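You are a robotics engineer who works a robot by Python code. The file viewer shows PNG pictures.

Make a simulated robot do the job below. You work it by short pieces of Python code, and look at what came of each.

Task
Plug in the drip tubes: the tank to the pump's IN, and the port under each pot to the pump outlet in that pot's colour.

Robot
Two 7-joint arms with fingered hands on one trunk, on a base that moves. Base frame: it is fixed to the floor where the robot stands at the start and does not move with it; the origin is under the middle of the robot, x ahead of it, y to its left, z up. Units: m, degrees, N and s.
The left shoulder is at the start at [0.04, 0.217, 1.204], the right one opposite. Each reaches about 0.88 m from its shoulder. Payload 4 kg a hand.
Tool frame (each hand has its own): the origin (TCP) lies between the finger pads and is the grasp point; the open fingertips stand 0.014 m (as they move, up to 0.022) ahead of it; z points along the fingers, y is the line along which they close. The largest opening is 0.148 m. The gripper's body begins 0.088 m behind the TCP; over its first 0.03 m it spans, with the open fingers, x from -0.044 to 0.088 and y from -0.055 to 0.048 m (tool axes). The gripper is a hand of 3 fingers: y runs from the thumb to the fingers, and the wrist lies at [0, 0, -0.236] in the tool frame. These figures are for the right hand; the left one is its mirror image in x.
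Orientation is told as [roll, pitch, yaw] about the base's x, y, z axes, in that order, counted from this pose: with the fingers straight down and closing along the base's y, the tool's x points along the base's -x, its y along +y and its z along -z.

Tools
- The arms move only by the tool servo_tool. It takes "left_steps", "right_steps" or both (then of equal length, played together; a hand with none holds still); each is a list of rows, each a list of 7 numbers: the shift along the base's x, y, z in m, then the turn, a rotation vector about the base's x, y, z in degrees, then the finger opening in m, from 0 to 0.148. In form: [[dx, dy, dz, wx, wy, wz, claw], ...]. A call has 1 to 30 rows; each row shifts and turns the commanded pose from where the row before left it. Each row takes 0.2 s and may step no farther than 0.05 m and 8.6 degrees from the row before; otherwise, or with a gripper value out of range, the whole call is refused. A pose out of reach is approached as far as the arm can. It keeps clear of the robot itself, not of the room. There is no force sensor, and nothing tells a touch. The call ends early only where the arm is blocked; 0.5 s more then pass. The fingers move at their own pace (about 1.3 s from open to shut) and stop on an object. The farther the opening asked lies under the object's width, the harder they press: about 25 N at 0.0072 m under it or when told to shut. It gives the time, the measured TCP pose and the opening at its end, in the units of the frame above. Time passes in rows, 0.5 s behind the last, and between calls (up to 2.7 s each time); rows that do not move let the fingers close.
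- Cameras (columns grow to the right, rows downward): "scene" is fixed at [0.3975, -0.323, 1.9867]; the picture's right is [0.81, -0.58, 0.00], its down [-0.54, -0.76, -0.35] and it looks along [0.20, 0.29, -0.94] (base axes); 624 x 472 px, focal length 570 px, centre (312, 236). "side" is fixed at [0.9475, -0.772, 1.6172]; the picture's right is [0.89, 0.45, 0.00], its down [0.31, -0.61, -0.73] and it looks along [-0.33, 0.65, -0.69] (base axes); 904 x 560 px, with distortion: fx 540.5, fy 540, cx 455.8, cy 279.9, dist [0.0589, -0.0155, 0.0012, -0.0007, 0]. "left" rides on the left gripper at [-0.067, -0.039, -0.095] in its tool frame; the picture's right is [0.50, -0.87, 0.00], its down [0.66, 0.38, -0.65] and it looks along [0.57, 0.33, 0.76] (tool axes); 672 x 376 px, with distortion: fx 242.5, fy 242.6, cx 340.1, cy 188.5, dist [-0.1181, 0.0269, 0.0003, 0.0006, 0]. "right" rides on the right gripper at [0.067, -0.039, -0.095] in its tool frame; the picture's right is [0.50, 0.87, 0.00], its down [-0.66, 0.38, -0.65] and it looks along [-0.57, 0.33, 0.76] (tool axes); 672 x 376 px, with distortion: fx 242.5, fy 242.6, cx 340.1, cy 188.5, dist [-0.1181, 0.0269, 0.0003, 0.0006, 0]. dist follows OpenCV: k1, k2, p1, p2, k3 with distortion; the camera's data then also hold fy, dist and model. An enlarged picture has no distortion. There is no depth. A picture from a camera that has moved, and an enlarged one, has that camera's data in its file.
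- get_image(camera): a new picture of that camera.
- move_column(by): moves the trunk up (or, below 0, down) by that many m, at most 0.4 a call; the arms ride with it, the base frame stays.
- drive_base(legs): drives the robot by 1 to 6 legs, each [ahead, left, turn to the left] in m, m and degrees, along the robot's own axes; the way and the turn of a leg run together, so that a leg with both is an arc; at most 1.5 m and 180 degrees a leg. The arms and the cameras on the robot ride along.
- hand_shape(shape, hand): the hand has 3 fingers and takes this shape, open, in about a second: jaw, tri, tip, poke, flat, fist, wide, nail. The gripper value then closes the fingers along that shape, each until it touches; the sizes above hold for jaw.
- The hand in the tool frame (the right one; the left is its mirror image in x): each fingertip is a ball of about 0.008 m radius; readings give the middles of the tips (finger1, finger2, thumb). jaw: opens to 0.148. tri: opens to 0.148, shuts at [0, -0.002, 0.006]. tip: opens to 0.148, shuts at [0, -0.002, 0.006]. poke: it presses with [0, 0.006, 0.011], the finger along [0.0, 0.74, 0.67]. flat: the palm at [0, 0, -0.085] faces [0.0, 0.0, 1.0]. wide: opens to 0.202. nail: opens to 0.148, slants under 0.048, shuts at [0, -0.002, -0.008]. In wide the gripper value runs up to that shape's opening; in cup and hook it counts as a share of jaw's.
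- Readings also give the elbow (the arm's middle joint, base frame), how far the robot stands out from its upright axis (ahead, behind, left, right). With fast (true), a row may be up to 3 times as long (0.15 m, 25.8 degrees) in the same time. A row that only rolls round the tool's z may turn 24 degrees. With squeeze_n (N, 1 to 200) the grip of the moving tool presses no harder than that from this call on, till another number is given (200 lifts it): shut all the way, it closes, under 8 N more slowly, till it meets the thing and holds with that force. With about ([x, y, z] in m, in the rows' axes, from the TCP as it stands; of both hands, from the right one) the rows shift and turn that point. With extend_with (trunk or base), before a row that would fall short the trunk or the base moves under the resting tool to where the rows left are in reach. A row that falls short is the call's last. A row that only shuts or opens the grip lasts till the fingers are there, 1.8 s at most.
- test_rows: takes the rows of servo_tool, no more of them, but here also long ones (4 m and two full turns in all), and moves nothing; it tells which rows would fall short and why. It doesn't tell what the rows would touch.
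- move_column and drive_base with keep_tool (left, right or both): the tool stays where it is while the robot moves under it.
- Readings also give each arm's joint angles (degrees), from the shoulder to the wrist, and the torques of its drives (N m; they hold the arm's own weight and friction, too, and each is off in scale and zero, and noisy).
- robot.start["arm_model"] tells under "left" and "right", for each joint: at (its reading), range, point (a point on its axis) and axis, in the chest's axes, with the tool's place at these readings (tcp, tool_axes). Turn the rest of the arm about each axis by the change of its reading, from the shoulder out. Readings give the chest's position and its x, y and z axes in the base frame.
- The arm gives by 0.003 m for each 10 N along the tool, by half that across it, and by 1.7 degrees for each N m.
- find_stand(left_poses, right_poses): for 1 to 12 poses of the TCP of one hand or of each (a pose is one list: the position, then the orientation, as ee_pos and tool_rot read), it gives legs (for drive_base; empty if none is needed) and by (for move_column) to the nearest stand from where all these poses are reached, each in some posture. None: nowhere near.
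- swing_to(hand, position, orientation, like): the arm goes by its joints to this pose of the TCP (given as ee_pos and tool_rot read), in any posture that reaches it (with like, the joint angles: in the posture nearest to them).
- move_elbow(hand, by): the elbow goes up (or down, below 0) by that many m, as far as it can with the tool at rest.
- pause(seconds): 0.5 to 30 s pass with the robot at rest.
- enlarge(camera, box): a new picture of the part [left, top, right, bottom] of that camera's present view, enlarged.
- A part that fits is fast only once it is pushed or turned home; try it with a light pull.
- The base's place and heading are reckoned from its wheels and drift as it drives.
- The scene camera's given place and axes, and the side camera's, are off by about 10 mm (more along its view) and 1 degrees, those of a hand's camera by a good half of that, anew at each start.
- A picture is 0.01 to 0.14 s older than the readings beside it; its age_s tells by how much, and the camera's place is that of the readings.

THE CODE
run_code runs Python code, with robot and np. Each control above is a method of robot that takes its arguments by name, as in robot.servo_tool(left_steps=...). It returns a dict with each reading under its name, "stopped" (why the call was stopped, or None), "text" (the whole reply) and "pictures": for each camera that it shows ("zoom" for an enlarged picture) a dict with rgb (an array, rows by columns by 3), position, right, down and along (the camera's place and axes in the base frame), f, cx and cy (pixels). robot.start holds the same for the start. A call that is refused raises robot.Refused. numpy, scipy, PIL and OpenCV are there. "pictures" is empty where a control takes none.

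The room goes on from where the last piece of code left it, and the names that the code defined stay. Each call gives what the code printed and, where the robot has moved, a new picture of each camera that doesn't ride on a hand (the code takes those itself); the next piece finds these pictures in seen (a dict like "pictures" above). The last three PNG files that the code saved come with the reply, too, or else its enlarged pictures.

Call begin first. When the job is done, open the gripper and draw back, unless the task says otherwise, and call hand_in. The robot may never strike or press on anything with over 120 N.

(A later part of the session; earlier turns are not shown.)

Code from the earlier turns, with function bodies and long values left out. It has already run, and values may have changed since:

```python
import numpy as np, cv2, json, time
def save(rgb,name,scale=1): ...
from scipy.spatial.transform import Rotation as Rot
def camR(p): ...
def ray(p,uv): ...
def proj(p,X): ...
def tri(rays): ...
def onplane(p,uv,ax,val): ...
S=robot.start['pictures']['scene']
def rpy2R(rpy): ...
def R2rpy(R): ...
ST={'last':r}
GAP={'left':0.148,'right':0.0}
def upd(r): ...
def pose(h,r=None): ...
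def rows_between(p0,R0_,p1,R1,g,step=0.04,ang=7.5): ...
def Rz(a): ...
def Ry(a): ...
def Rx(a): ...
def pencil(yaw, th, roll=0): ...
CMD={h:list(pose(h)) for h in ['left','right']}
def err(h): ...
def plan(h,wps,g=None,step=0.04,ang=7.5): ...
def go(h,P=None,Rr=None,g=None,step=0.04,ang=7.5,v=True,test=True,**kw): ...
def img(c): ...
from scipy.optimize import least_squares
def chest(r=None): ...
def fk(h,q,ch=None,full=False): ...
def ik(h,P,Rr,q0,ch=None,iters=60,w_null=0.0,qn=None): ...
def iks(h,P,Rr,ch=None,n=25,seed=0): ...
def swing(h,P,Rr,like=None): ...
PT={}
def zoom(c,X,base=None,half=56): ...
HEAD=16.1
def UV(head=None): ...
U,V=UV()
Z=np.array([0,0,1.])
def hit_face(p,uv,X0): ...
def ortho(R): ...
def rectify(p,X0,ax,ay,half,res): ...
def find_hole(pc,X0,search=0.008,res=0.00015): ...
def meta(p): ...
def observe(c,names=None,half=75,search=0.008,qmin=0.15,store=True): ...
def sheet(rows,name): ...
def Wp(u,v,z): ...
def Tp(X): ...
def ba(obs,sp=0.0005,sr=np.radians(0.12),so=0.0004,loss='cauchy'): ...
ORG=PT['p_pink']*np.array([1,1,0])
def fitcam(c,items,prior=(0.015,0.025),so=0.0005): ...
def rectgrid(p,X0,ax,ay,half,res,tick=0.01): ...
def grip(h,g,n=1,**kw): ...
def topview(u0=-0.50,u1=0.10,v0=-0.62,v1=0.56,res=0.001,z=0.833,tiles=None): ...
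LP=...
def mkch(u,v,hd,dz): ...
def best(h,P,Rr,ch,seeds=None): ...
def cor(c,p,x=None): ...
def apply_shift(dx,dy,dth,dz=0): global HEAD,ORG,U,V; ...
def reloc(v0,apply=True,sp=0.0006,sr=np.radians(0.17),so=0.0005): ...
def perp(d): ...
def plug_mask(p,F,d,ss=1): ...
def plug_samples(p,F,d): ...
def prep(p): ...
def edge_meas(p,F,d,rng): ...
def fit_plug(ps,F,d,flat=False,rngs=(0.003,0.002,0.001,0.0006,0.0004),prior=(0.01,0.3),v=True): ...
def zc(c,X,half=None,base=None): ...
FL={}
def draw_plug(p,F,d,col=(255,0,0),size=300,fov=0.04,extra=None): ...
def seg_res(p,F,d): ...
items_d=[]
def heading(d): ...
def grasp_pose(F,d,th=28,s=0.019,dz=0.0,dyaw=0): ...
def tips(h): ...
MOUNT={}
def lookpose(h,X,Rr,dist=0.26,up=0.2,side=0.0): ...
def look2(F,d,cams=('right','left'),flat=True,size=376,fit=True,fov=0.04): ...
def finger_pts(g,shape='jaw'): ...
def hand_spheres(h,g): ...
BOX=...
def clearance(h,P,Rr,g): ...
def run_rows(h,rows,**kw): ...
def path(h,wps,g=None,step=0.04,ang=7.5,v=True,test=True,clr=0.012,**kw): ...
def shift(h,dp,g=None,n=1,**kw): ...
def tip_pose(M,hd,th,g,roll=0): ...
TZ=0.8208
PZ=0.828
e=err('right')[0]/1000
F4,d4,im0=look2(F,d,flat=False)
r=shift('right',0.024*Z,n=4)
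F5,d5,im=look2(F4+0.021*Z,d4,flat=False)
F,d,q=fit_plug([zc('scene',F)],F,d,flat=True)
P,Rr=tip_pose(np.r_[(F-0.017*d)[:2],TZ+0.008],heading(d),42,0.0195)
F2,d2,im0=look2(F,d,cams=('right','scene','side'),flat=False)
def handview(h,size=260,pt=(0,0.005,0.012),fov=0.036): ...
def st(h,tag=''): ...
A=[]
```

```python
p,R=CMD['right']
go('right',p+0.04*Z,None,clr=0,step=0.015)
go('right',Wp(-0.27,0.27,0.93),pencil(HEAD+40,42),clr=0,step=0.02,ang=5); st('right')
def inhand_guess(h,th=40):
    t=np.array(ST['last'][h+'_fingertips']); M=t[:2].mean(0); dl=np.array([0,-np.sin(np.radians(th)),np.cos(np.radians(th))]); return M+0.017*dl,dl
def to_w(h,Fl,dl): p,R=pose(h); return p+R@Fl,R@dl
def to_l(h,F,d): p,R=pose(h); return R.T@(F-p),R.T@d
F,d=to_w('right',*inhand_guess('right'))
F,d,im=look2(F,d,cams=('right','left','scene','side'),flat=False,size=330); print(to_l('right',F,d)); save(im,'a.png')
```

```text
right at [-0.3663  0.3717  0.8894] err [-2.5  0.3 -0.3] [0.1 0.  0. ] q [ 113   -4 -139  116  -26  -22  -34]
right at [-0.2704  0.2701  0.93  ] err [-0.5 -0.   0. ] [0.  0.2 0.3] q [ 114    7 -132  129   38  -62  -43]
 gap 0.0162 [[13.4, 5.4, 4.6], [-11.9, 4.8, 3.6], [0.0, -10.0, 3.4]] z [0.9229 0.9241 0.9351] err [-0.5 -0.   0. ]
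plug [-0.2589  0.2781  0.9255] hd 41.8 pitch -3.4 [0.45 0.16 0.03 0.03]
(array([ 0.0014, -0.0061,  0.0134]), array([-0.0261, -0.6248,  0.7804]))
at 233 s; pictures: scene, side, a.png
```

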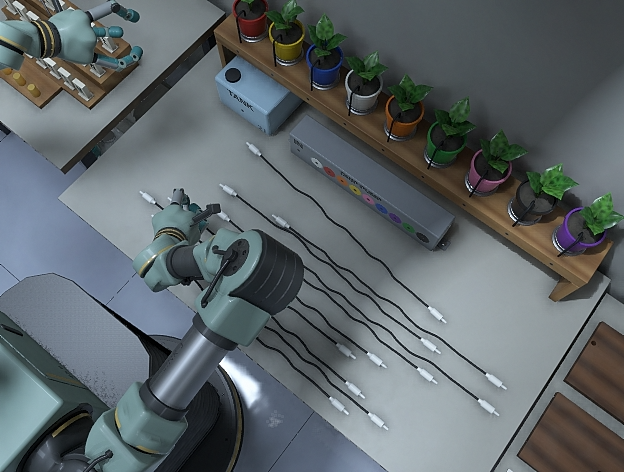

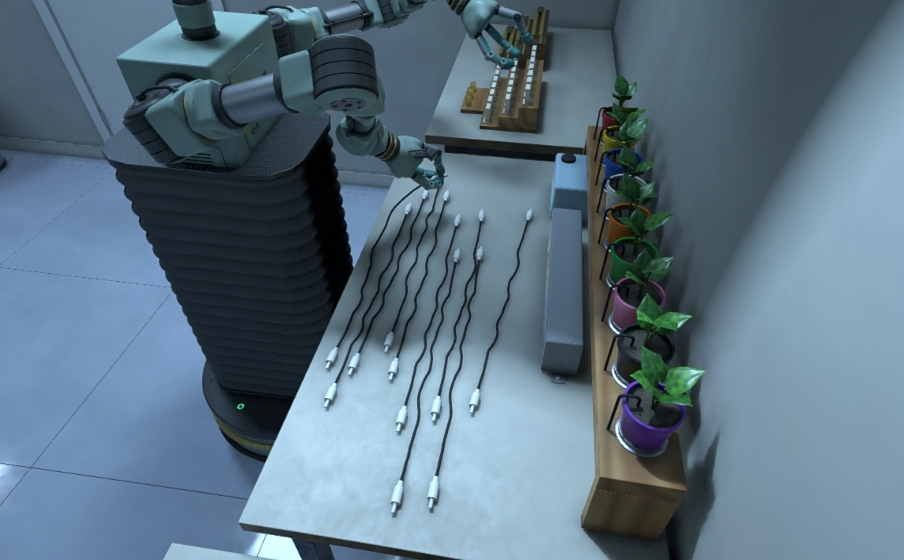

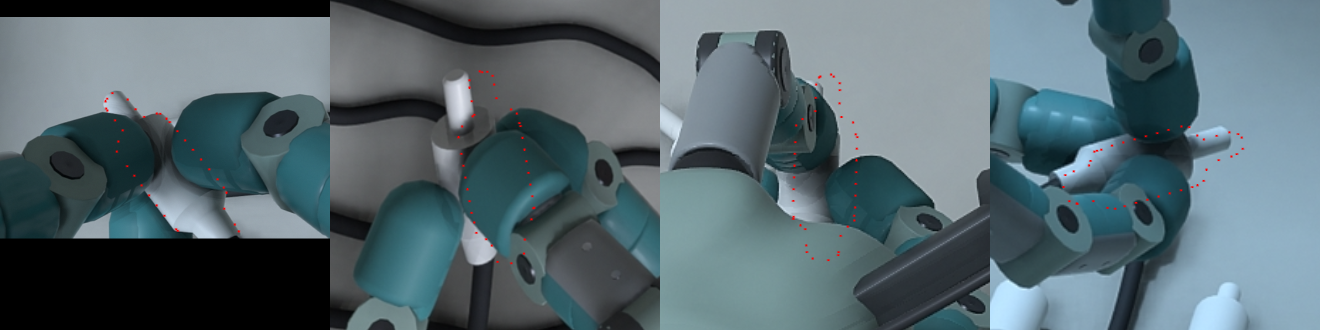

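```python
a0=handview('right',400); upd(robot.pause(seconds=15)); a1=handview('right',400); st('right')
zs=[zc(c,F,{'right':85,'left':56}.get(c)) for c in ('right','left','scene','side')]
F1,d1,q=fit_plug(zs[:2]+zs[3:],F-0.003*U+0.003*V,d,rngs=(0.004,0.003,0.002,0.001,0.0006)); print(Tp(F1),q,to_l('right',F1,d1))
im=np.hstack([draw_plug(z,F1,d1,size=300,extra=tips('right')) for z in zs])
save(np.vstack([np.hstack([a0,a1,cv2.absdiff(a0,a1)*3]),im]),'a.png')
```

```text
gap 0.0162 [[13.2, 6.2, 5.5], [-12.1, 5.4, 5.0], [0.3, -8.7, 2.0]] z [0.9215 0.9225 0.9349] err [-0.8  0.1 -0.2]
[-0.2624  0.2808  0.9237] [0.09 0.18 0.32] (array([-0.0027, -0.0042,  0.0138]), array([-0.0584, -0.6324,  0.7724]))
Traceback (most recent call last):
  File "code38", line 5, in <module>
    im=np.hstack([draw_plug(z,F1,d1,size=300,extra=tips('right')) for z in zs])
                  ~~~~~~~~~^^^^^^^^^^^^^^^^^^^^^^^^^^^^^^^^^^^^^^
  File "code24", line 7, in draw_plug
    for X in extra or []:
             ^^^^^^^^^^^
ValueError: The truth value of an array with more than one element is ambiguous. Use a.any() or a.all()
at 248 s; pictures: scene, side, 585_zoom.png, 586_zoom.png, 587_zoom.png
```

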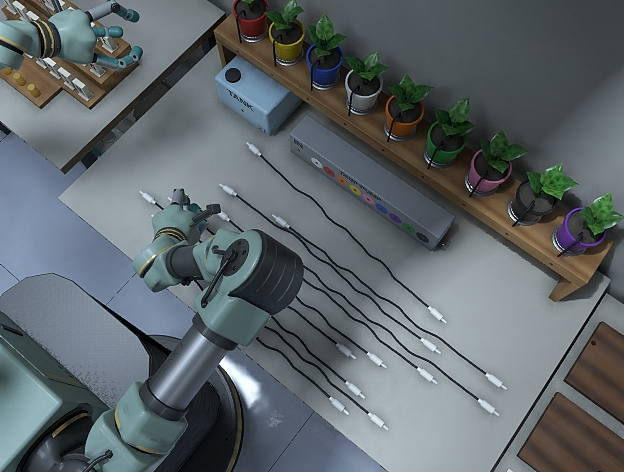

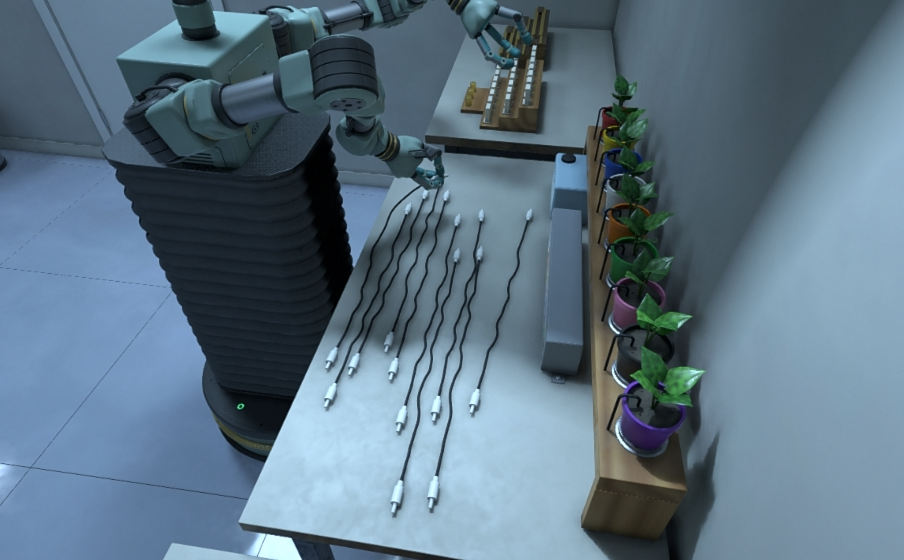

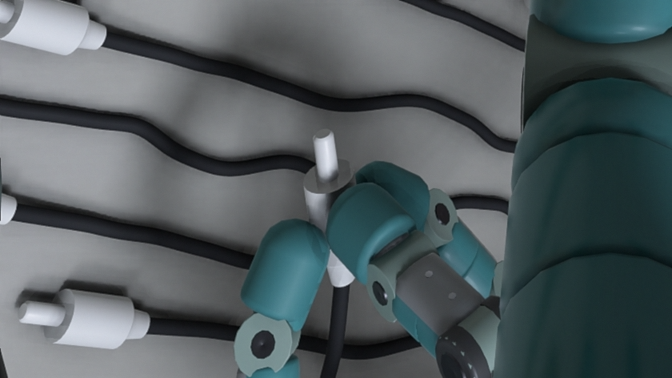

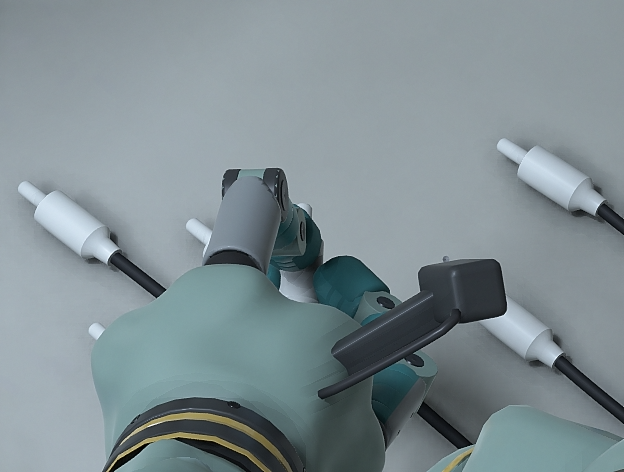

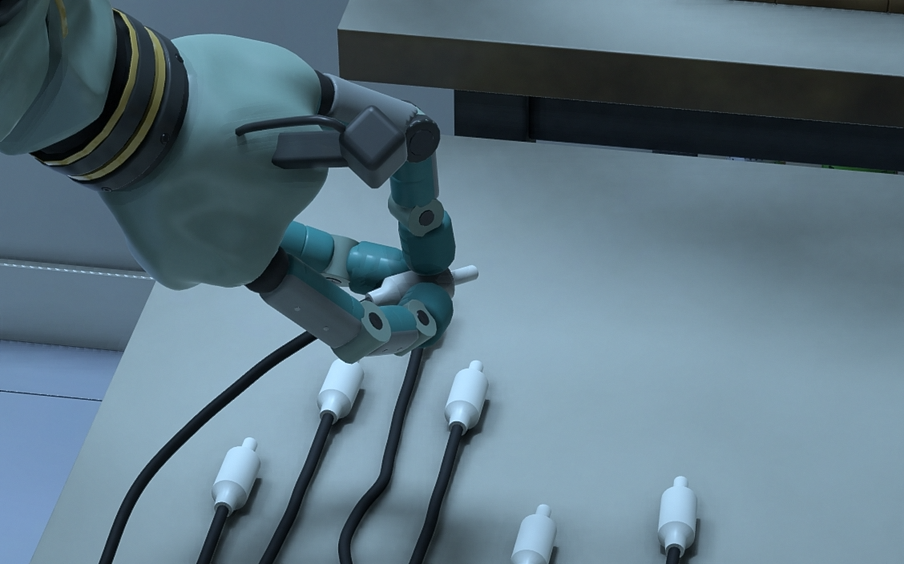

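```python
im=np.hstack([draw_plug(z,F1,d1,size=300,extra=list(tips('right'))) for z in zs])
save(np.vstack([np.hstack([a0,a1,cv2.absdiff(a0,a1)*3]),im]),'a.png')
for c,z in zip(('right','left','side'),zs[:2]+zs[3:]):
    Fx,dx,q=fit_plug([z],F1,d1,rngs=(0.003,0.002,0.001,0.0006),prior=(0.002,0.1)); print(c,Tp(Fx),dx,q)
```

```text
right [-0.2642  0.2784  0.9231] [0.4468 0.8946 0.0127] [0.11]
left [-0.2613  0.2823  0.9235] [0.518  0.8552 0.0188] [0.32]
side [-0.2622  0.2813  0.9236] [ 0.5545  0.8321 -0.0097] [0.43]
at 248 s; pictures: a.png
```

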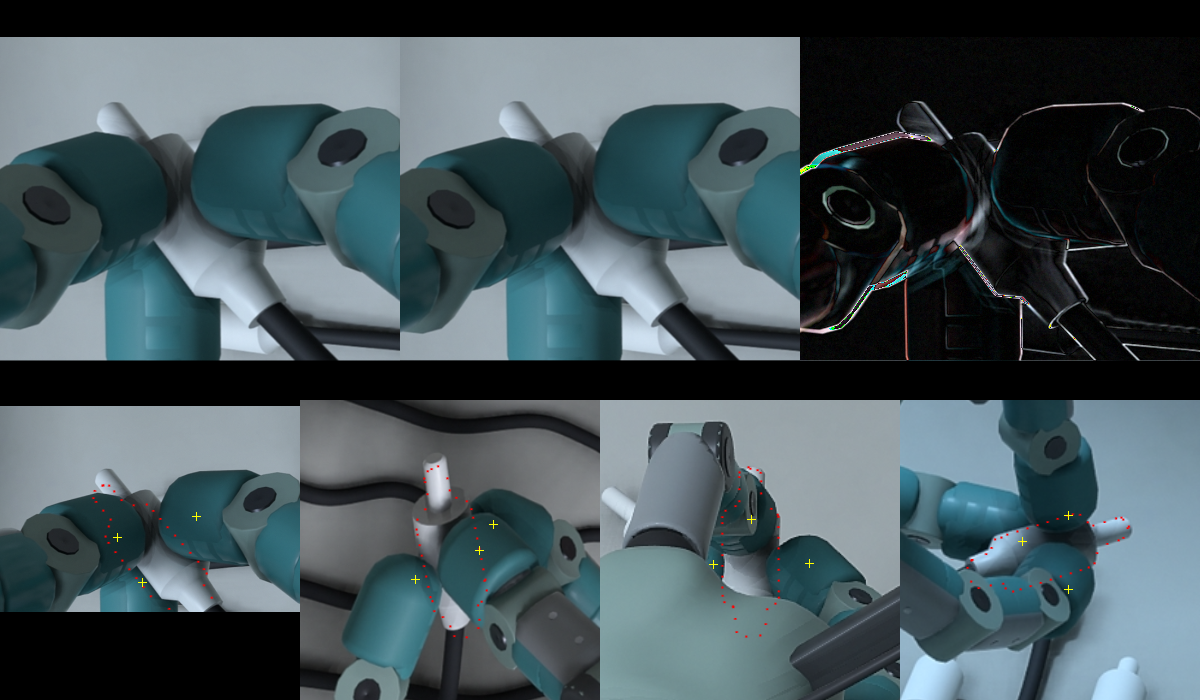

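```python
P,Rr=tip_pose(Wp(-0.378,0.375,TZ+0.008),HEAD+88,42,0.0195)
go('right',P+0.05*Z,Rr,clr=0,step=0.02,ang=5)
go('right',P+0.000*Z,Rr,clr=-0.004,step=0.012); st('right')
grip('right',0.028); shift('right',0.03*Z,n=2)
go('right',Wp(-0.2,0.1,1.02),pencil(HEAD+50,42))
save(topview(),'a.png')
```

```text
right at [-0.3789  0.3785  0.8894] err [-1.5  1.6 -0. ] [-0.2  0.   0.2] q [ 106    0 -131  118    5  -21  -71]
right at [-0.3795  0.3793  0.8376] err [-2.3  2.3 -1.8] [ 0.  -0.   0.3] q [  99    0 -133  114    1  -23  -72]
 gap 0.0167 [[13.0, 5.0, 4.1], [-11.5, 5.1, 4.7], [0.3, -8.7, 2.0]] z [0.8311 0.8307 0.8427] err [-2.3  2.3 -1.8]
right at [-0.2015  0.0995  1.0207] err [-1.3 -0.9  0.7] [0.  0.  0.3] q [ 133   36 -148  121   47  -10 -105]
at 257 s; pictures: scene, side, a.png
```

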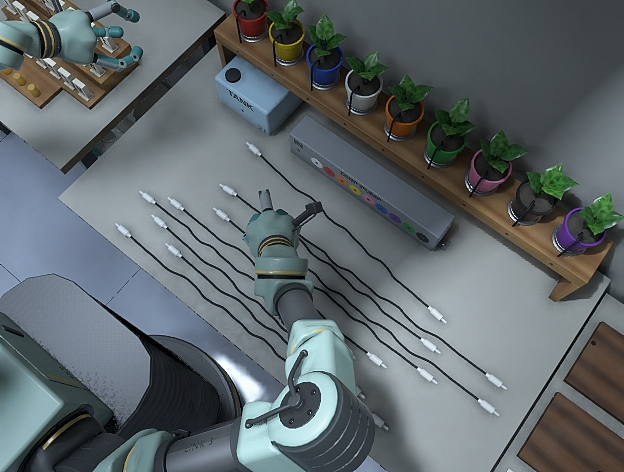

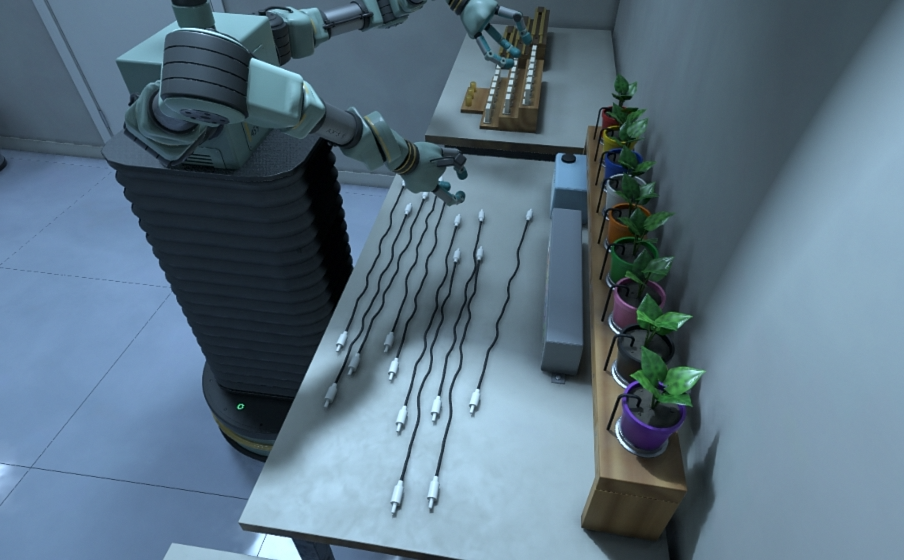

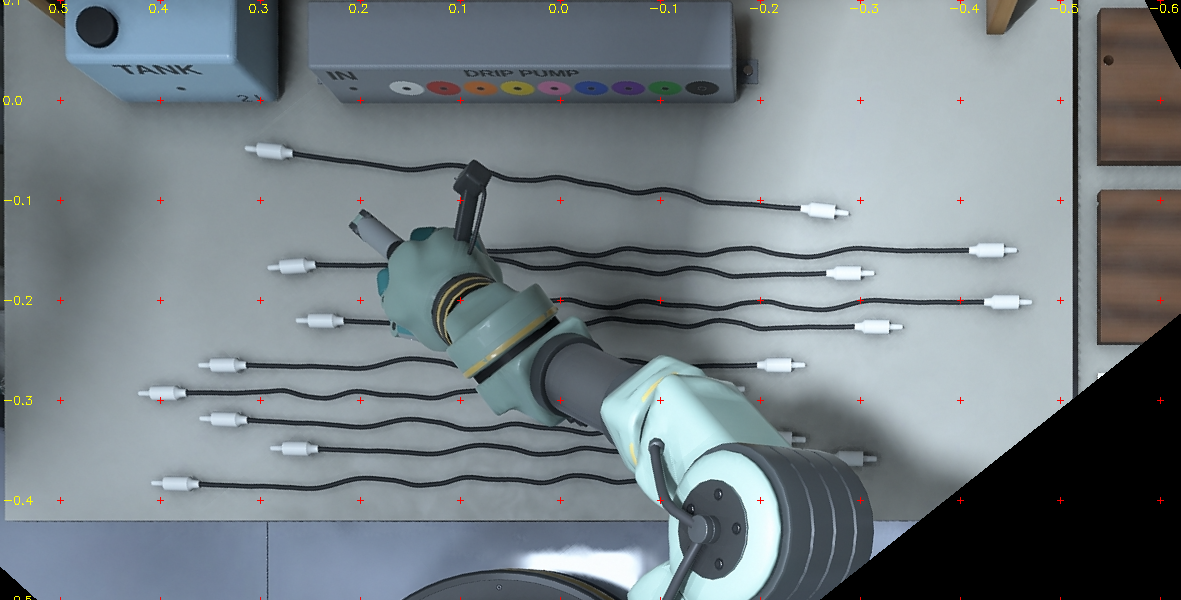

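```python
def locate(u,v,hd,cams=('scene',)):
    F=Wp(u,v,PZ); d=Rz(hd)@U; zs=[zc(c,F) for c in cams]
    F,d,q=fit_plug(zs,F,d,flat=True,rngs=(0.004,0.003,0.002,0.001,0.0006)); print('plug',Tp(F),'hd',round(heading(d)-HEAD,1),q)
    return F,d,np.hstack([draw_plug(z,F,d,size=260) for z in zs])
F,d,im=locate(-0.0485,0.3015,84)
for dy in [0,-6,-12,-18]:
    P,Rr=tip_pose(np.r_[(F-0.0195*d)[:2],TZ+0.008],heading(d)+dy,42,0.0195)
    t=robot.test_rows(right_steps=plan('right',[(P+0.06*Z,Rr),(P,Rr)],0.025)); 
    bt=BOX.pop('table'); c=clearance('right',P,Rr,0.025); BOX['table']=bt
    print(dy,t['text'].split('\n')[0],c)
save(im,'a.png'); print(Tp(np.array(ST['last']['chest position'])))
```

```text
plug [-0.0476  0.3024  0.828 ] hd 83.9 [0.56]
0 right hand would fall short: row 4, 5, 6, 7, 8, 9 (row 4: joint 7 at its end (1 is at the shoulder); short by 0.014 m and 2.0 degrees; the last pose is in reach with the trunk moved by -0.05 m; with extend_with the robot looks for a place from which the rows are in reach) (np.float64(0.00175571234404707), 'pump', 2)
-6 every row is in reach (np.float64(0.006934446632623598), 'pump', 2)
-12 every row is in reach (np.float64(0.012942235147436457), 'pump', 2)
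-18 every row is in reach (np.float64(0.013618164096510958), 'pump', 34)
[-0.7308  0.2019  1.1555]
at 257 s; pictures: scene, side, a.png
```

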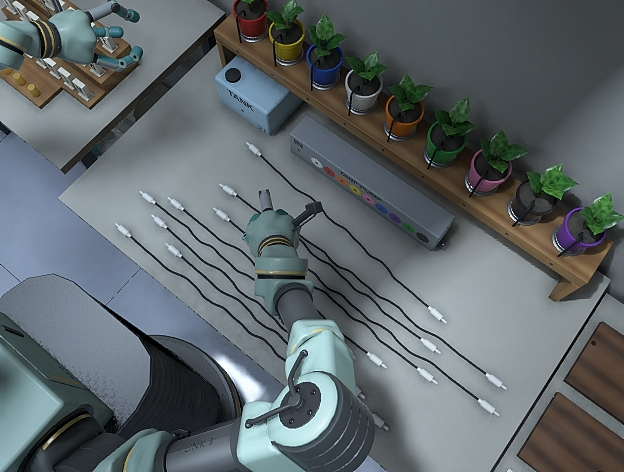

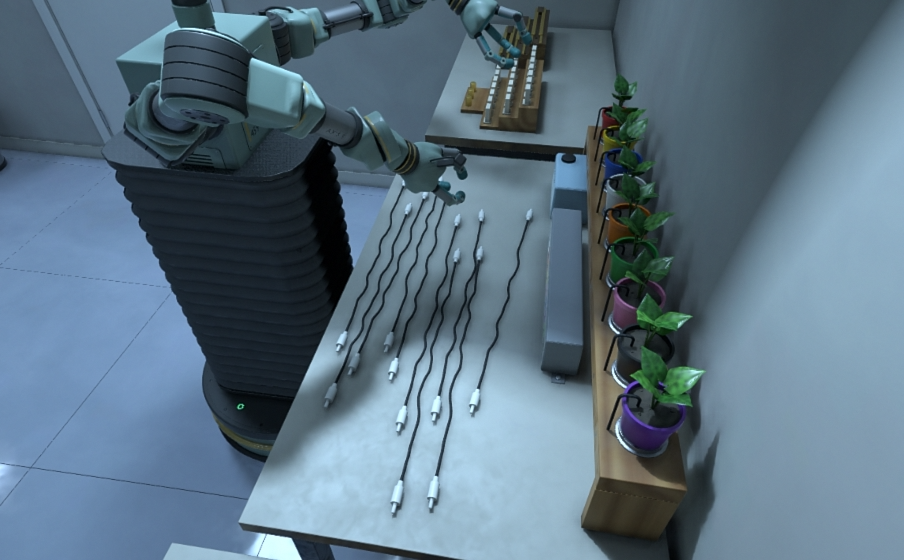

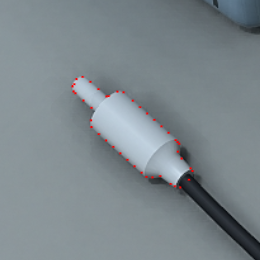

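```python
TH=42; SG=0.020
def touch_down(h,maxd=0.009,stp=0.0015):
    # lower until the tips stop following; leaves about 1.5 mm of preload
    e0=err(h)[0][2]; es=[]
    for i in range(int(maxd/stp)):
        shift(h,-stp*Z); es.append(err(h)[0][2])
        if tips(h)[:2,2].mean()<TZ+0.0125 and es[-1]-min(e0,1.0)>1.9: break
    return es
def pick_measure(h,F,d):
    zt=tips(h)[:2,2].min(); F=np.r_[F[:2],min(zt-0.0007,PZ+0.002)]
    z=zc(h,F-0.012*d,90)
    F,d,q=fit_plug([z],F,d,flat=True,prior=(0.003,0.1))
    M=tips(h)[:2].mean(0); s=(F-M)@d; lat=(F-M)@np.cross(Z,d); R=pose(h)[1]
    dy=(heading(d)-heading(R[:,2])+180)%360-180
    print('s %.1f lat %.1f dyaw %.1f q %s tipz %s'%(s*1000,lat*1000,dy,q,tips(h)[:2,2].round(4)))
    return F,d,s,lat,draw_plug(z,F,d,size=330,fov=0.036)
def pick_down(h,F,d,dy=0,g=0.027,th=TH,via=[],clr=0.004):
    P,Rr=tip_pose(np.r_[(F-SG*d)[:2],TZ+0.008],heading(d)+dy,th,g)
    path(h,via+[(P+0.05*Z,Rr)],g=g,clr=clr,v=False)
    go(h,P+0.005*Z,Rr,clr=min(clr,0.002),step=0.015)
    e=err(h)[0]/1000; shift(h,np.r_[-0.7*e[:2],-0.002])
    print('ez',np.round(touch_down(h),1))
    return pick_measure(h,F,d)
F,d,s,lat,im=pick_down('right',F,d,-10); save(im,'a.png')
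```

```text
right at [-0.0495  0.2848  0.8479] err [-0.4 -0.5  2.1] [ 0.2  0.  -0.1] q [  90    0 -138   42   -2   42  -96]
ez [ 0.5  0.6 -0.6  0.5  2. ]
s 16.9 lat -0.3 dyaw 9.5 q [0.38] tipz [0.8267 0.8265]
at 266 s; pictures: scene, side, a.png
```

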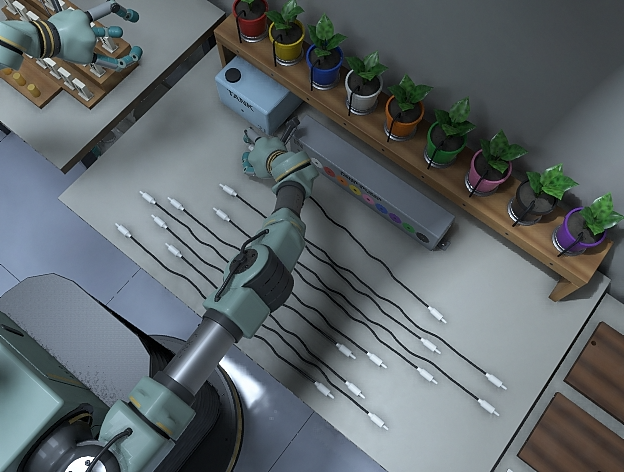

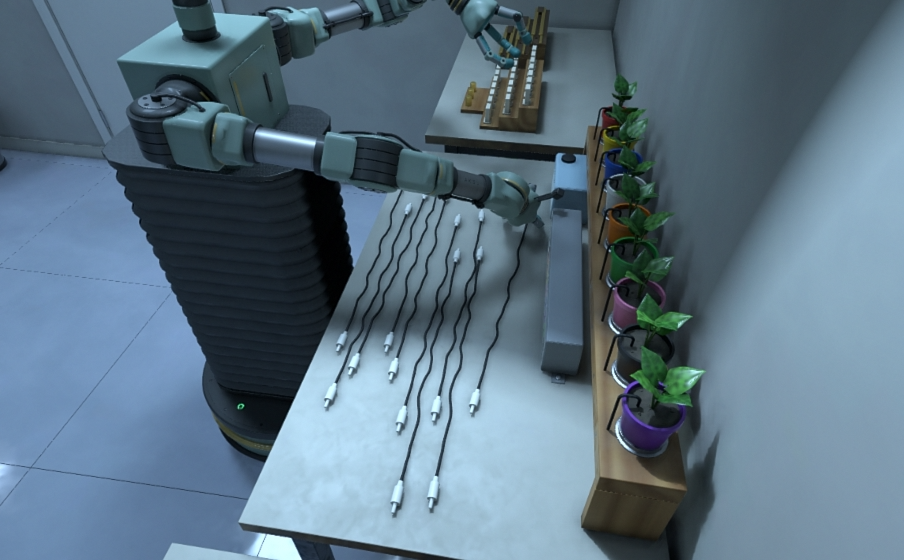

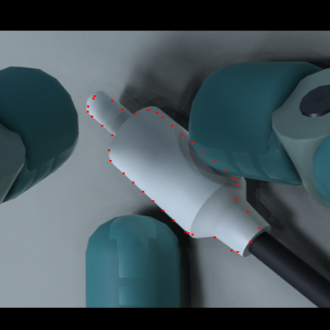

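```python
def pick_adjust(h,F,d,s,lat):
    dp=(s-0.0195)*d+lat*np.cross(Z,d)
    if np.linalg.norm(dp)>0.0012:
        run_rows(h,[[0,0,0.004,0,0,0,GAP[h]],list(map(float,np.r_[dp,0,0,0,GAP[h]])),[0,0,0,0,0,0,GAP[h]],[0,0,-0.004,0,0,0,GAP[h]]])
        return pick_measure(h,F,d)
    return F,d,s,lat,None
def pick_close(h,sq=10):
    shift(h,-0.0014*Z,g=0.021,squeeze_n=sq); st(h,'0.021')
    shift(h,-0.001*Z,g=0.013,squeeze_n=sq); upd(robot.pause(seconds=0.5)); st(h,'shut'); a=handview(h,330)
    shift(h,0.012*Z,n=4); shift(h,0.03*Z,n=3); st(h,'up'); return np.hstack([a,handview(h,330)])
F,d,s,lat,im=pick_adjust('right',F,d,s,lat)
im2=pick_close('right'); save(np.hstack([im,im2]),'a.png')
```

```text
s 21.1 lat -0.1 dyaw 9.3 q [0.51] tipz [0.8294 0.8287]
0.021 gap 0.0222 [[13.0, 5.0, 3.2], [-13.4, 4.5, 2.7], [-0.2, -11.2, 1.5]] z [0.8278 0.8286 0.8411] err [-2.   1.1 -1.2]
shut gap 0.0179 [[13.4, 4.0, 3.5], [-12.8, 4.3, 4.0], [-0.2, -11.0, 3.1]] z [0.8287 0.8283 0.8403] err [-1.1  1.5  0.2]
up gap 0.0173 [[12.8, 5.3, 3.6], [-13.9, 4.6, 4.0], [0.6, -10.9, 3.3]] z [0.8696 0.87   0.8819] err [-3.   0.2  0.1]
at 273 s; pictures: scene, side, a.png
```

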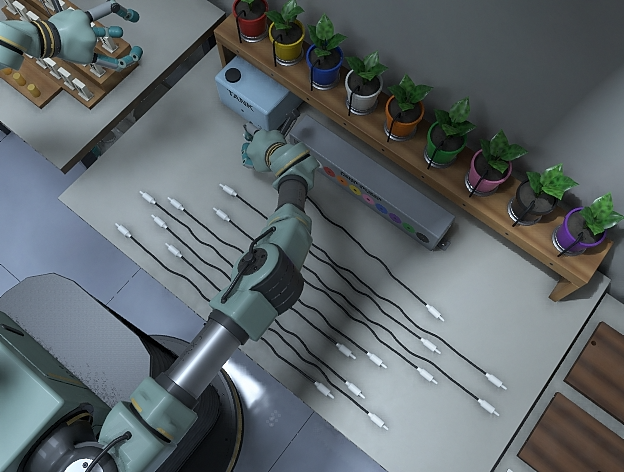

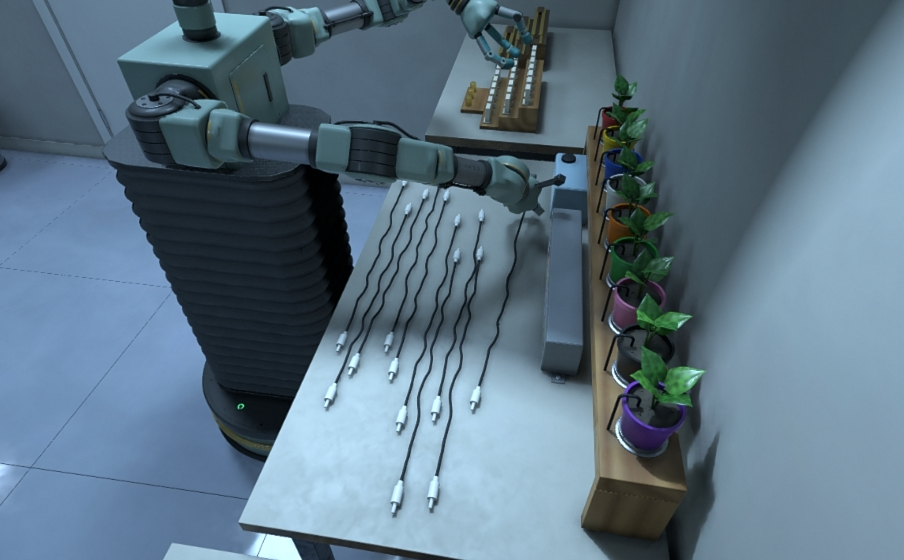

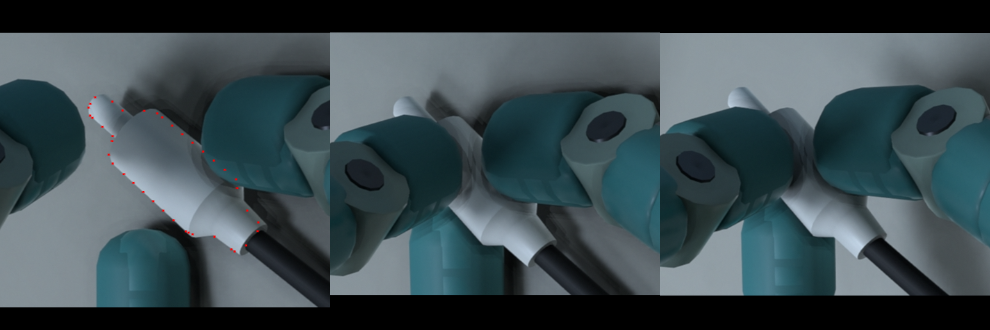

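```python
def inhand_fit(h,Fl=None,dl=None,size=330):
    if Fl is None: Fl,dl=inhand_guess(h)
    F,d=to_w(h,Fl,dl); z=zc(h,F-0.008*d,90)
    F,d,q=fit_plug([z],F,d,prior=(0.001,0.06)); Fl,dl=to_l(h,F,d)
    print('inhand',(Fl*1000).round(1),'yaw %.1f th %.1f'%(np.degrees(np.arcsin(dl[0])),np.degrees(np.arctan2(-dl[1],dl[2]))),q)
    return Fl,dl,draw_plug(z,F,d,size=size,fov=0.036)
IH={}
Fl,dl=inhand_guess('right'); dl=dl+np.array([-0.15,0,0]); dl/=np.linalg.norm(dl)
Fl,dl,im=inhand_fit('right',Fl,dl); IH['right']=(Fl,dl)
def align_R(dl,roll=0,hd=0,pitch=0):
    # tool orientation that lays the plug along heading hd (from U) with the thumb on top
    y=np.array([1.,0,0])-dl[0]*dl; y/=np.linalg.norm(y); Bl=np.c_[dl,-y,np.cross(dl,-y)]
    return Rz(HEAD+hd)@Ry(-pitch)@Rx(roll)@Bl.T
def plug_pose(h,Fw,roll=0,hd=0,pitch=0):
    Fl,dl=IH[h]; Rr=align_R(dl,roll,hd,pitch); return Fw-Rr@Fl,Rr
path('right',[plug_pose('right',Wp(-0.085,0.25,0.90),hd=75),plug_pose('right',Wp(-0.07,0.10,0.93),hd=55),plug_pose('right',Wp(-0.05,-0.036,0.92),hd=20),plug_pose('right',PT['p_blue']-0.034*U+0.02*Z)],step=0.025,ang=5)
st('right'); save(im,'a.png')
```

```text
inhand [-1.3 -7.8 16.2] yaw -4.2 th 40.8 [0.54]
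right at [-0.0521 -0.0334  0.8858] err [-1.5  2.3 -0.1] [ 0.  -0.1  0.1] q [  99   36 -126   98   48  -59  -63]
 gap 0.0167 [[11.5, 4.2, 4.1], [-13.9, 4.6, 4.0], [0.1, -10.8, 4.5]] z [0.8799 0.8797 0.8911] err [-1.5  2.3 -0.1]
at 279 s; pictures: scene, side, a.png
```

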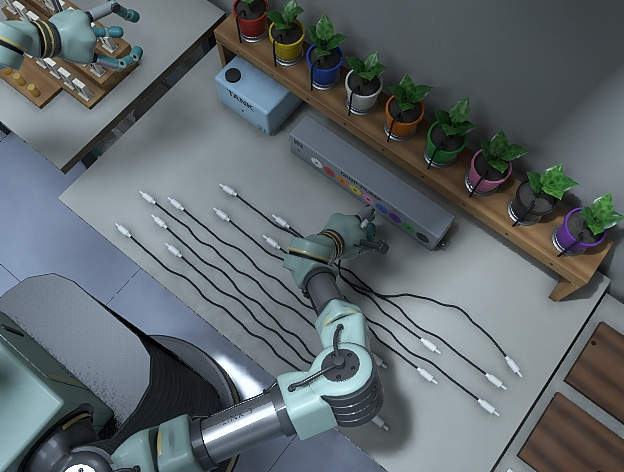

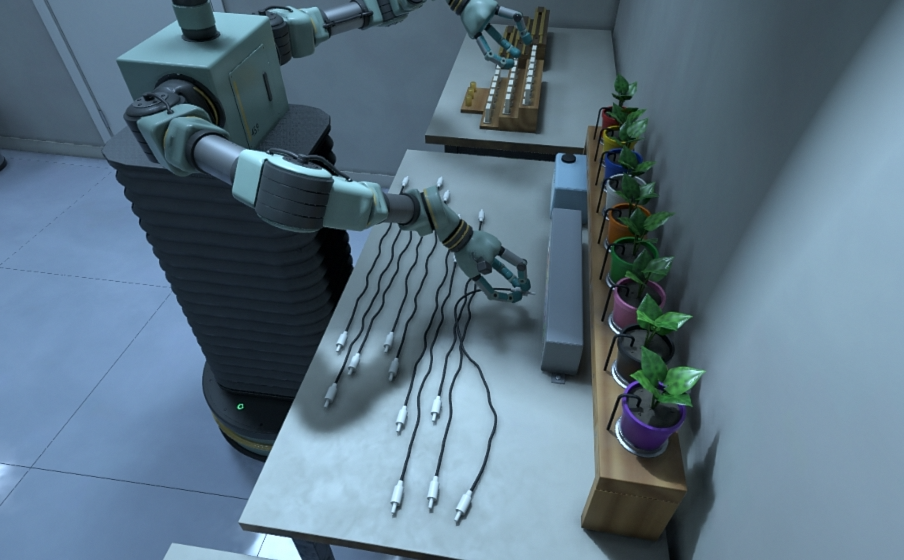

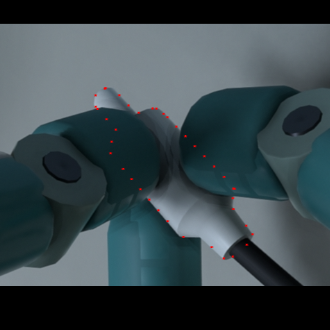

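```python
def watch(h,X,opts,dist=0.30,up=0.33,g=0.0,clr=0.03,via=None):
    for hd,th,ro in opts:
        Rr=pencil(HEAD+hd,th,ro); P=lookpose(h,X,Rr,dist,up); c=clearance(h,P,Rr,g)
        print('try',hd,th,ro,Tp(P).round(3),'cam',(Tp(P+Rr@MOUNT[h][0])-Tp(X)).round(3),round(c[0],3),c[1])
        if c[0]<clr: continue
        try:
            path(h,(via or [])+[(P,Rr)],g=g,clr=clr*0.6); return True
        except RuntimeError as e: print('  ',e)
    return False
watch('left',PT['p_blue'],[(-45,15,40),(-35,15,30),(-30,20,20),(-25,15,10)])
go('right',*plug_pose('right',PT['p_blue']-0.020*U),clr=0.004,step=0.01)
F,d=to_w('right',*IH['right'])
zs=[zc(c,F+0.012*d,{'right':100,'left':56}.get(c)) for c in ('right','left','side')]
save(np.hstack([draw_plug(z,F,d,size=400,extra=[PT['p_blue']]) for z in zs]),'a.png'); save(np.hstack([img('left')['rgb'],img('right')['rgb']]),'b.png')
```

```text
try -45 15 40 [-0.126  0.069  0.928] cam [-0.181  0.176  0.162] 0.023 otherhand
try -35 15 30 [-0.135  0.055  0.929] cam [-0.193  0.165  0.161] 0.008 otherhand
try -30 20 20 [-0.134  0.046  0.942] cam [-0.186  0.159  0.174] 0.001 otherhand
try -25 15 10 [-0.139  0.051  0.926] cam [-0.196  0.177  0.143] 0.008 otherhand
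right at [-0.0376 -0.0334  0.8653] err [-0.9  2.4 -0.6] [ 0.  -0.1  0.1] q [  93   35 -122   92   46  -58  -66]
at 280 s; pictures: scene, side, a.png, b.png
```

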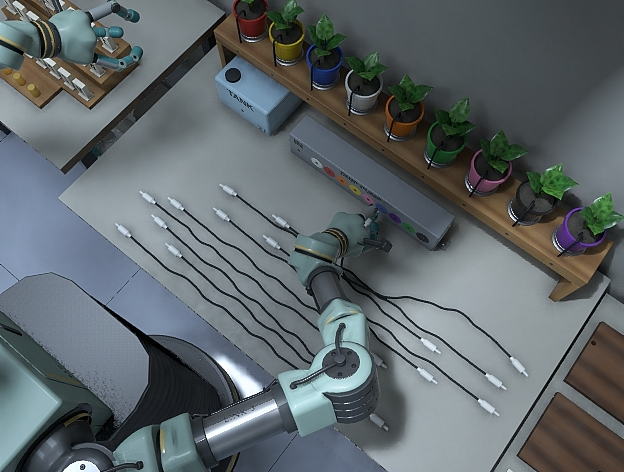

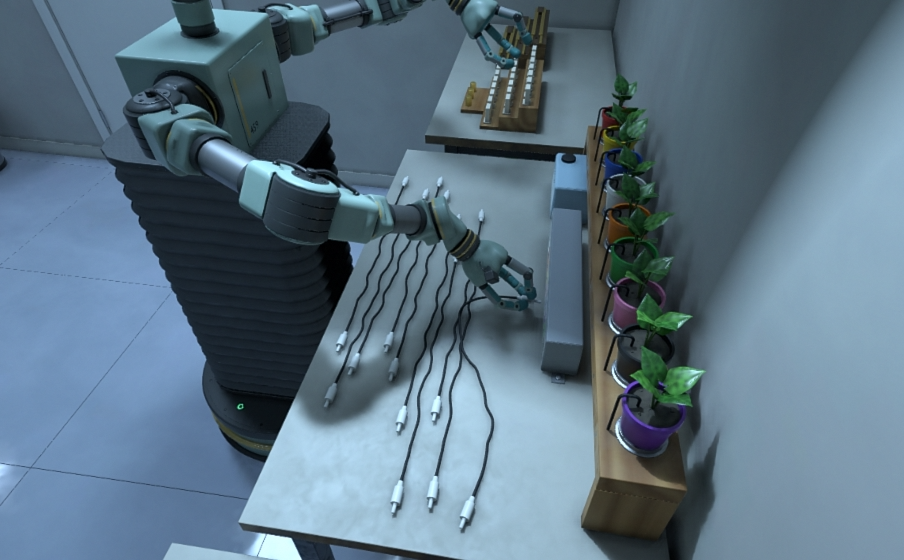

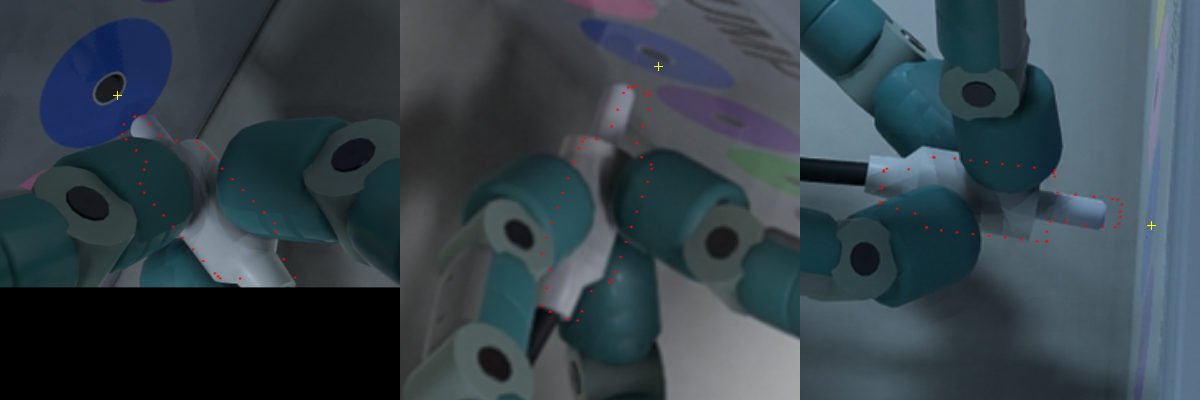

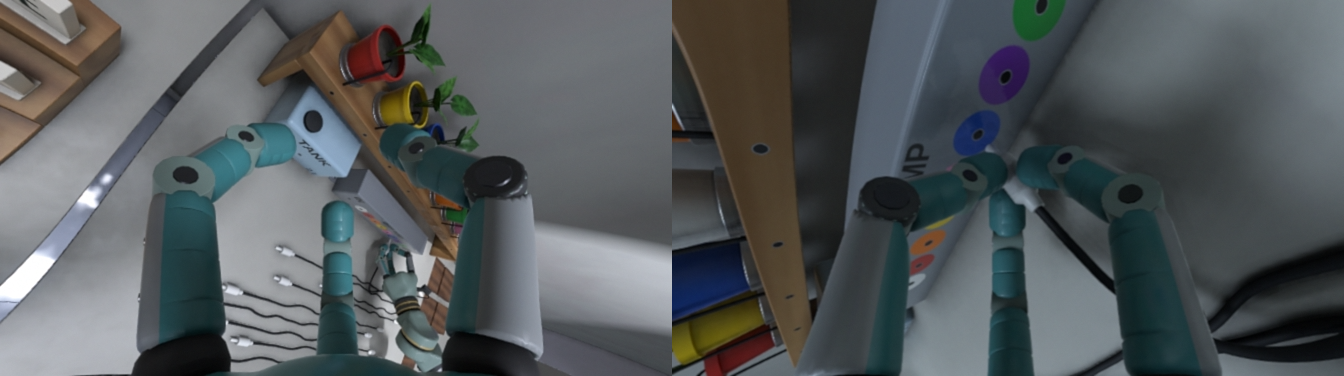

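```python
watch('left',PT['p_blue'],[(-55,15,40),(-45,15,40),(-40,20,25)],dist=0.38)
FILLED=set()
def register(c,target,nmax=7,show=None):
    base=img(c); bc=cor(c,base); H,W=base['rgb'].shape[:2]; cand=[]
    for k in PT:
        if k in FILLED: continue
        dd=(PT[k]-bc['position'])@camR(bc)
        if dd[2]<0.03 or abs(dd[0]/dd[2])>1.6 or abs(dd[1]/dd[2])>1.0: continue
        uv=proj(bc,PT[k])[0]
        if not(8<uv[0]<W-8 and 8<uv[1]<H-8): continue
        px=base['rgb'][int(uv[1]),int(uv[0])].astype(float)
        if k!=target and 'green' not in k and 'blue' not in k and k!='tank' and (px[1]-px[0])/(px[1]+8)>0.3: continue
        cand.append((np.linalg.norm(PT[k]-PT[target]),k))
    names=[k for _,k in sorted(cand)[:nmax]]; tiles=[]; ob=[]; pat=[]
    for k in names:
        X=PT[k]; z=None; dist=np.linalg.norm(X-bc['position'])
        for t in tiles:
            u=proj(t,X)[0]; mg=t['f']*0.008/dist
            if mg<u[0]<W-mg and mg<u[1]<H-mg: z=t
        if z is None: z=cor(c,zoom(c,X,bc,110 if dist<0.2 else 60)); tiles.append(z)
        Xh,q,im,cc=find_hole(z,X,0.007+0.012*dist)
        if q>0.12: dd=(Xh-bc['position'])@camR(bc); ob.append((k,dd[:2]/dd[2]))
        im=im.copy(); cv2.circle(im,(int(cc[0]),int(cc[1])),30,(0,255,0) if q>0.12 else (255,0,0),2); pat.append(cv2.resize(im,(80,80),interpolation=cv2.INTER_AREA))
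    if show is not None: show.append(pat)
    Rc,Pc=camR(bc),bc['position']
    if not ob: print(c,'no holes'); return np.zeros(6),bc
    X=np.array([PT[k] for k,_ in ob]); xy=np.array([o for _,o in ob]); ds=np.linalg.norm(X-Pc,axis=1)[:,None]
    def ro(x): dd=(X-Pc-x[:3])@(Rot.from_rotvec(x[3:]).as_matrix()@Rc); return (dd[:,:2]/dd[:,2:]-xy)*ds
    def f(x,so): r=ro(x)/so; n=np.linalg.norm(r,axis=1,keepdims=True)+1e-9; return np.r_[(r/n*np.sqrt(9*np.log1p(n*n/9))).ravel(),x[:3]/0.002,x[3:]/np.radians(0.3)]
    x=np.zeros(6)
    for so in(0.002,0.0004,0.0001): x=least_squares(f,x,args=(so,),x_scale=0.001).x
    print(c,'reg',(Tp(ORG+x[:3])*1000).round(1),np.degrees(x[3:]).round(2),{k:round(float(e*1000),2) for (k,_),e in zip(ob,np.linalg.norm(ro(x),axis=1))})
    return x,bc
def regd(z,x):
    z=dict(z); z['position']=z['position']+x[:3]; z['right'],z['down'],z['along']=(Rot.from_rotvec(x[3:]).as_matrix()@camR(z)).T; return z
sh=[]
xr,br=register('right','p_blue',show=sh); xl,bl=register('left','p_blue',show=sh); sheet(sh,'b.png')
F,d=to_w('right',*IH['right']); F=F+xr[:3]
zr=regd(zc('right',F+0.005*d,100,br),xr); zl=regd(zc('left',F+0.005*d,56,bl),xl); zd=zc('side',F)
for zz in ([zr,zl],[zr,zd],[zl,zd],[zr,zl,zd]):
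    F1,d1,q=fit_plug(zz,F,d); print((Tp(F1+0.0139*d1)-Tp(PT['p_blue']))*1000,Tp(ORG+d1),q)
save(np.hstack([draw_plug(z,F1,d1,size=400,extra=[PT['p_blue']]) for z in (zr,zl,zd)]),'a.png')
```

```text
try -55 15 40 [-0.145  0.143  0.971] cam [-0.187  0.259  0.206] 0.098 otherhand
left at [-0.1448  0.1417  0.9686] err [ 0.8 -1.5 -2.4] [-0.2 -0.1  0. ] q [  59   29  -76  110   15  -41 -150]
right reg [-0.1  0.4 -1.4] [-0.04  0.03  0.23] {'p_blue': 0.01, 'p_purple': 0.05, 'p_green': 0.06, 'p_orange': 0.04, 's_orange': 0.05, 'p_red': 0.04, 'p_white': 1.0}
left reg [-1.8 -1.9 -1. ] [-0.04  0.21  0.03] {'p_blue': 0.04, 'p_pink': 0.13, 'p_yellow': 0.05, 'p_orange': 0.0, 'p_black': 0.02}
[-8.3079  1.5547 -3.8916] [ 0.9982 -0.0144 -0.0578] [0.35 0.38]
[-9.5049 -5.211   5.5399] [ 0.9972 -0.0721  0.019 ] [0.14 0.42]
[-9.1642  2.7558 -2.5733] [ 0.9985 -0.0176 -0.0518] [0.41 0.35]
[-9.1957  2.9195 -2.681 ] [ 0.9985 -0.0128 -0.0535] [0.13 0.42 0.34]
at 284 s; pictures: scene, side, b.png, a.png
```

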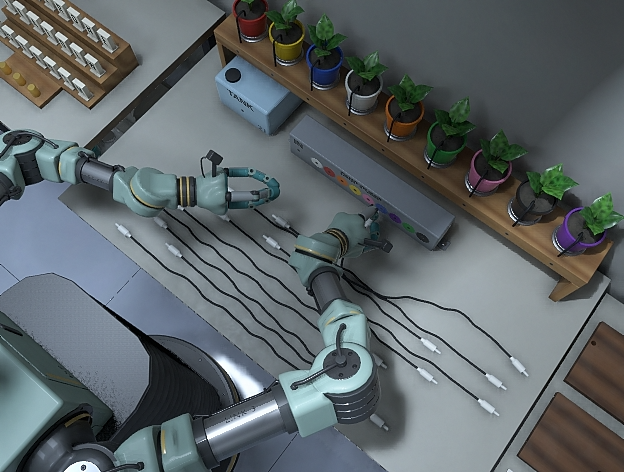

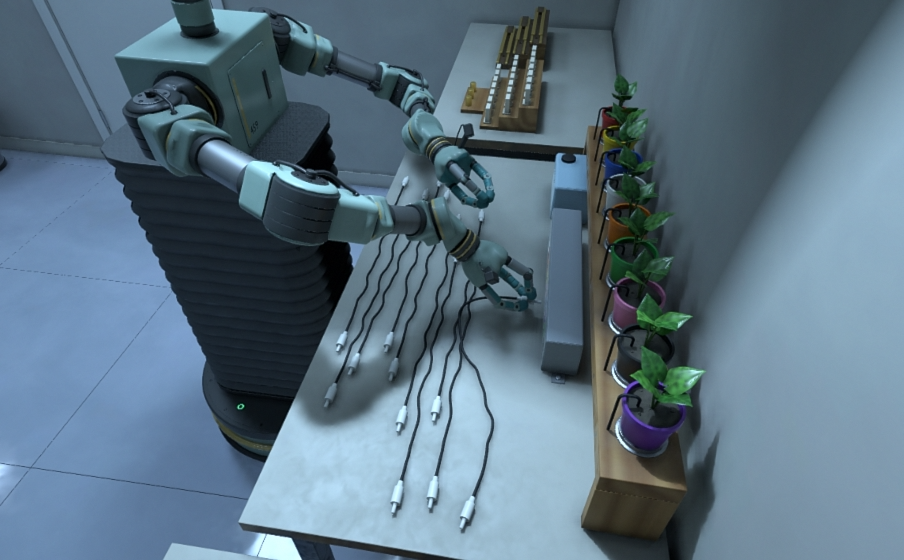

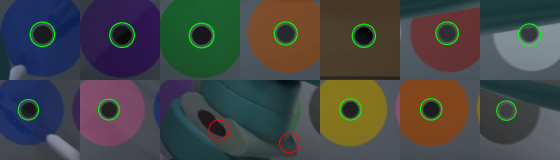

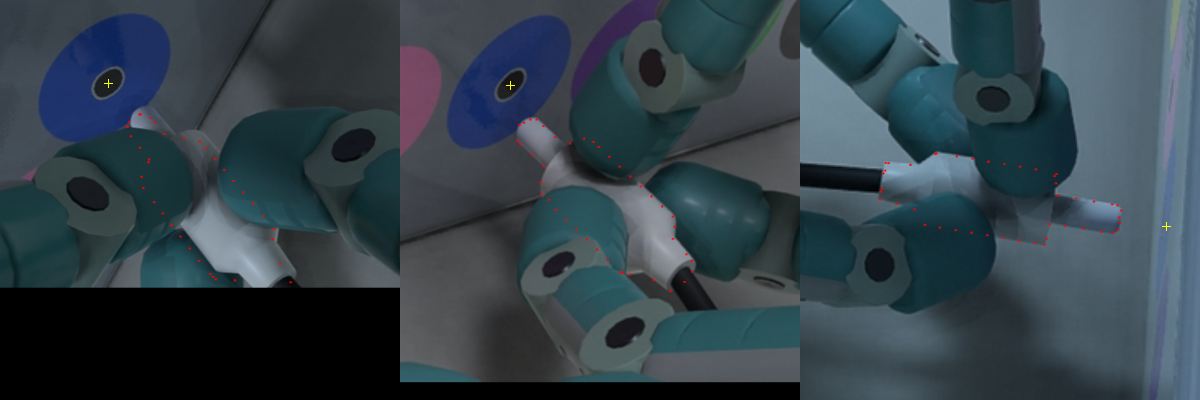

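```python
cs=cor('scene',S)['position']
items_d=[(p_,cs+(X-cs)*(0.828-cs[2])/(X[2]-cs[2]),uv) for p_,X,uv in items_d]
fitcam('side',items_d,so=0.0003)
F1,d1,q=fit_plug([zr,zl],F,d)
zd=zc('side',F); F2,d2,q2=fit_plug([zd],F1,d1,prior=(0.003,0.03)); print(proj(zd,F2+0.005*d2)-proj(zd,F1+0.005*d1),'px; mm/px',1000*((F1-zd['position'])@zd['along'])/zd['f'],q2)
print(to_l('right',F1-xr[:3],d1),IH['right'])
```

```text
side [-0.6778 -7.9908  0.6973] [0.2536 1.3138 0.8758] rms 4.6562269613307705e-05
[[ 0.4779 -0.0583]] px; mm/px 0.3276038020520052 [0.47]
(array([-0.0038, -0.0054,  0.0159]), array([-0.0577, -0.6046,  0.7944])) (array([-0.0013, -0.0078,  0.0162]), array([-0.0736, -0.651 ,  0.7555]))
at 284 s; pictures: 666_zoom.png
```

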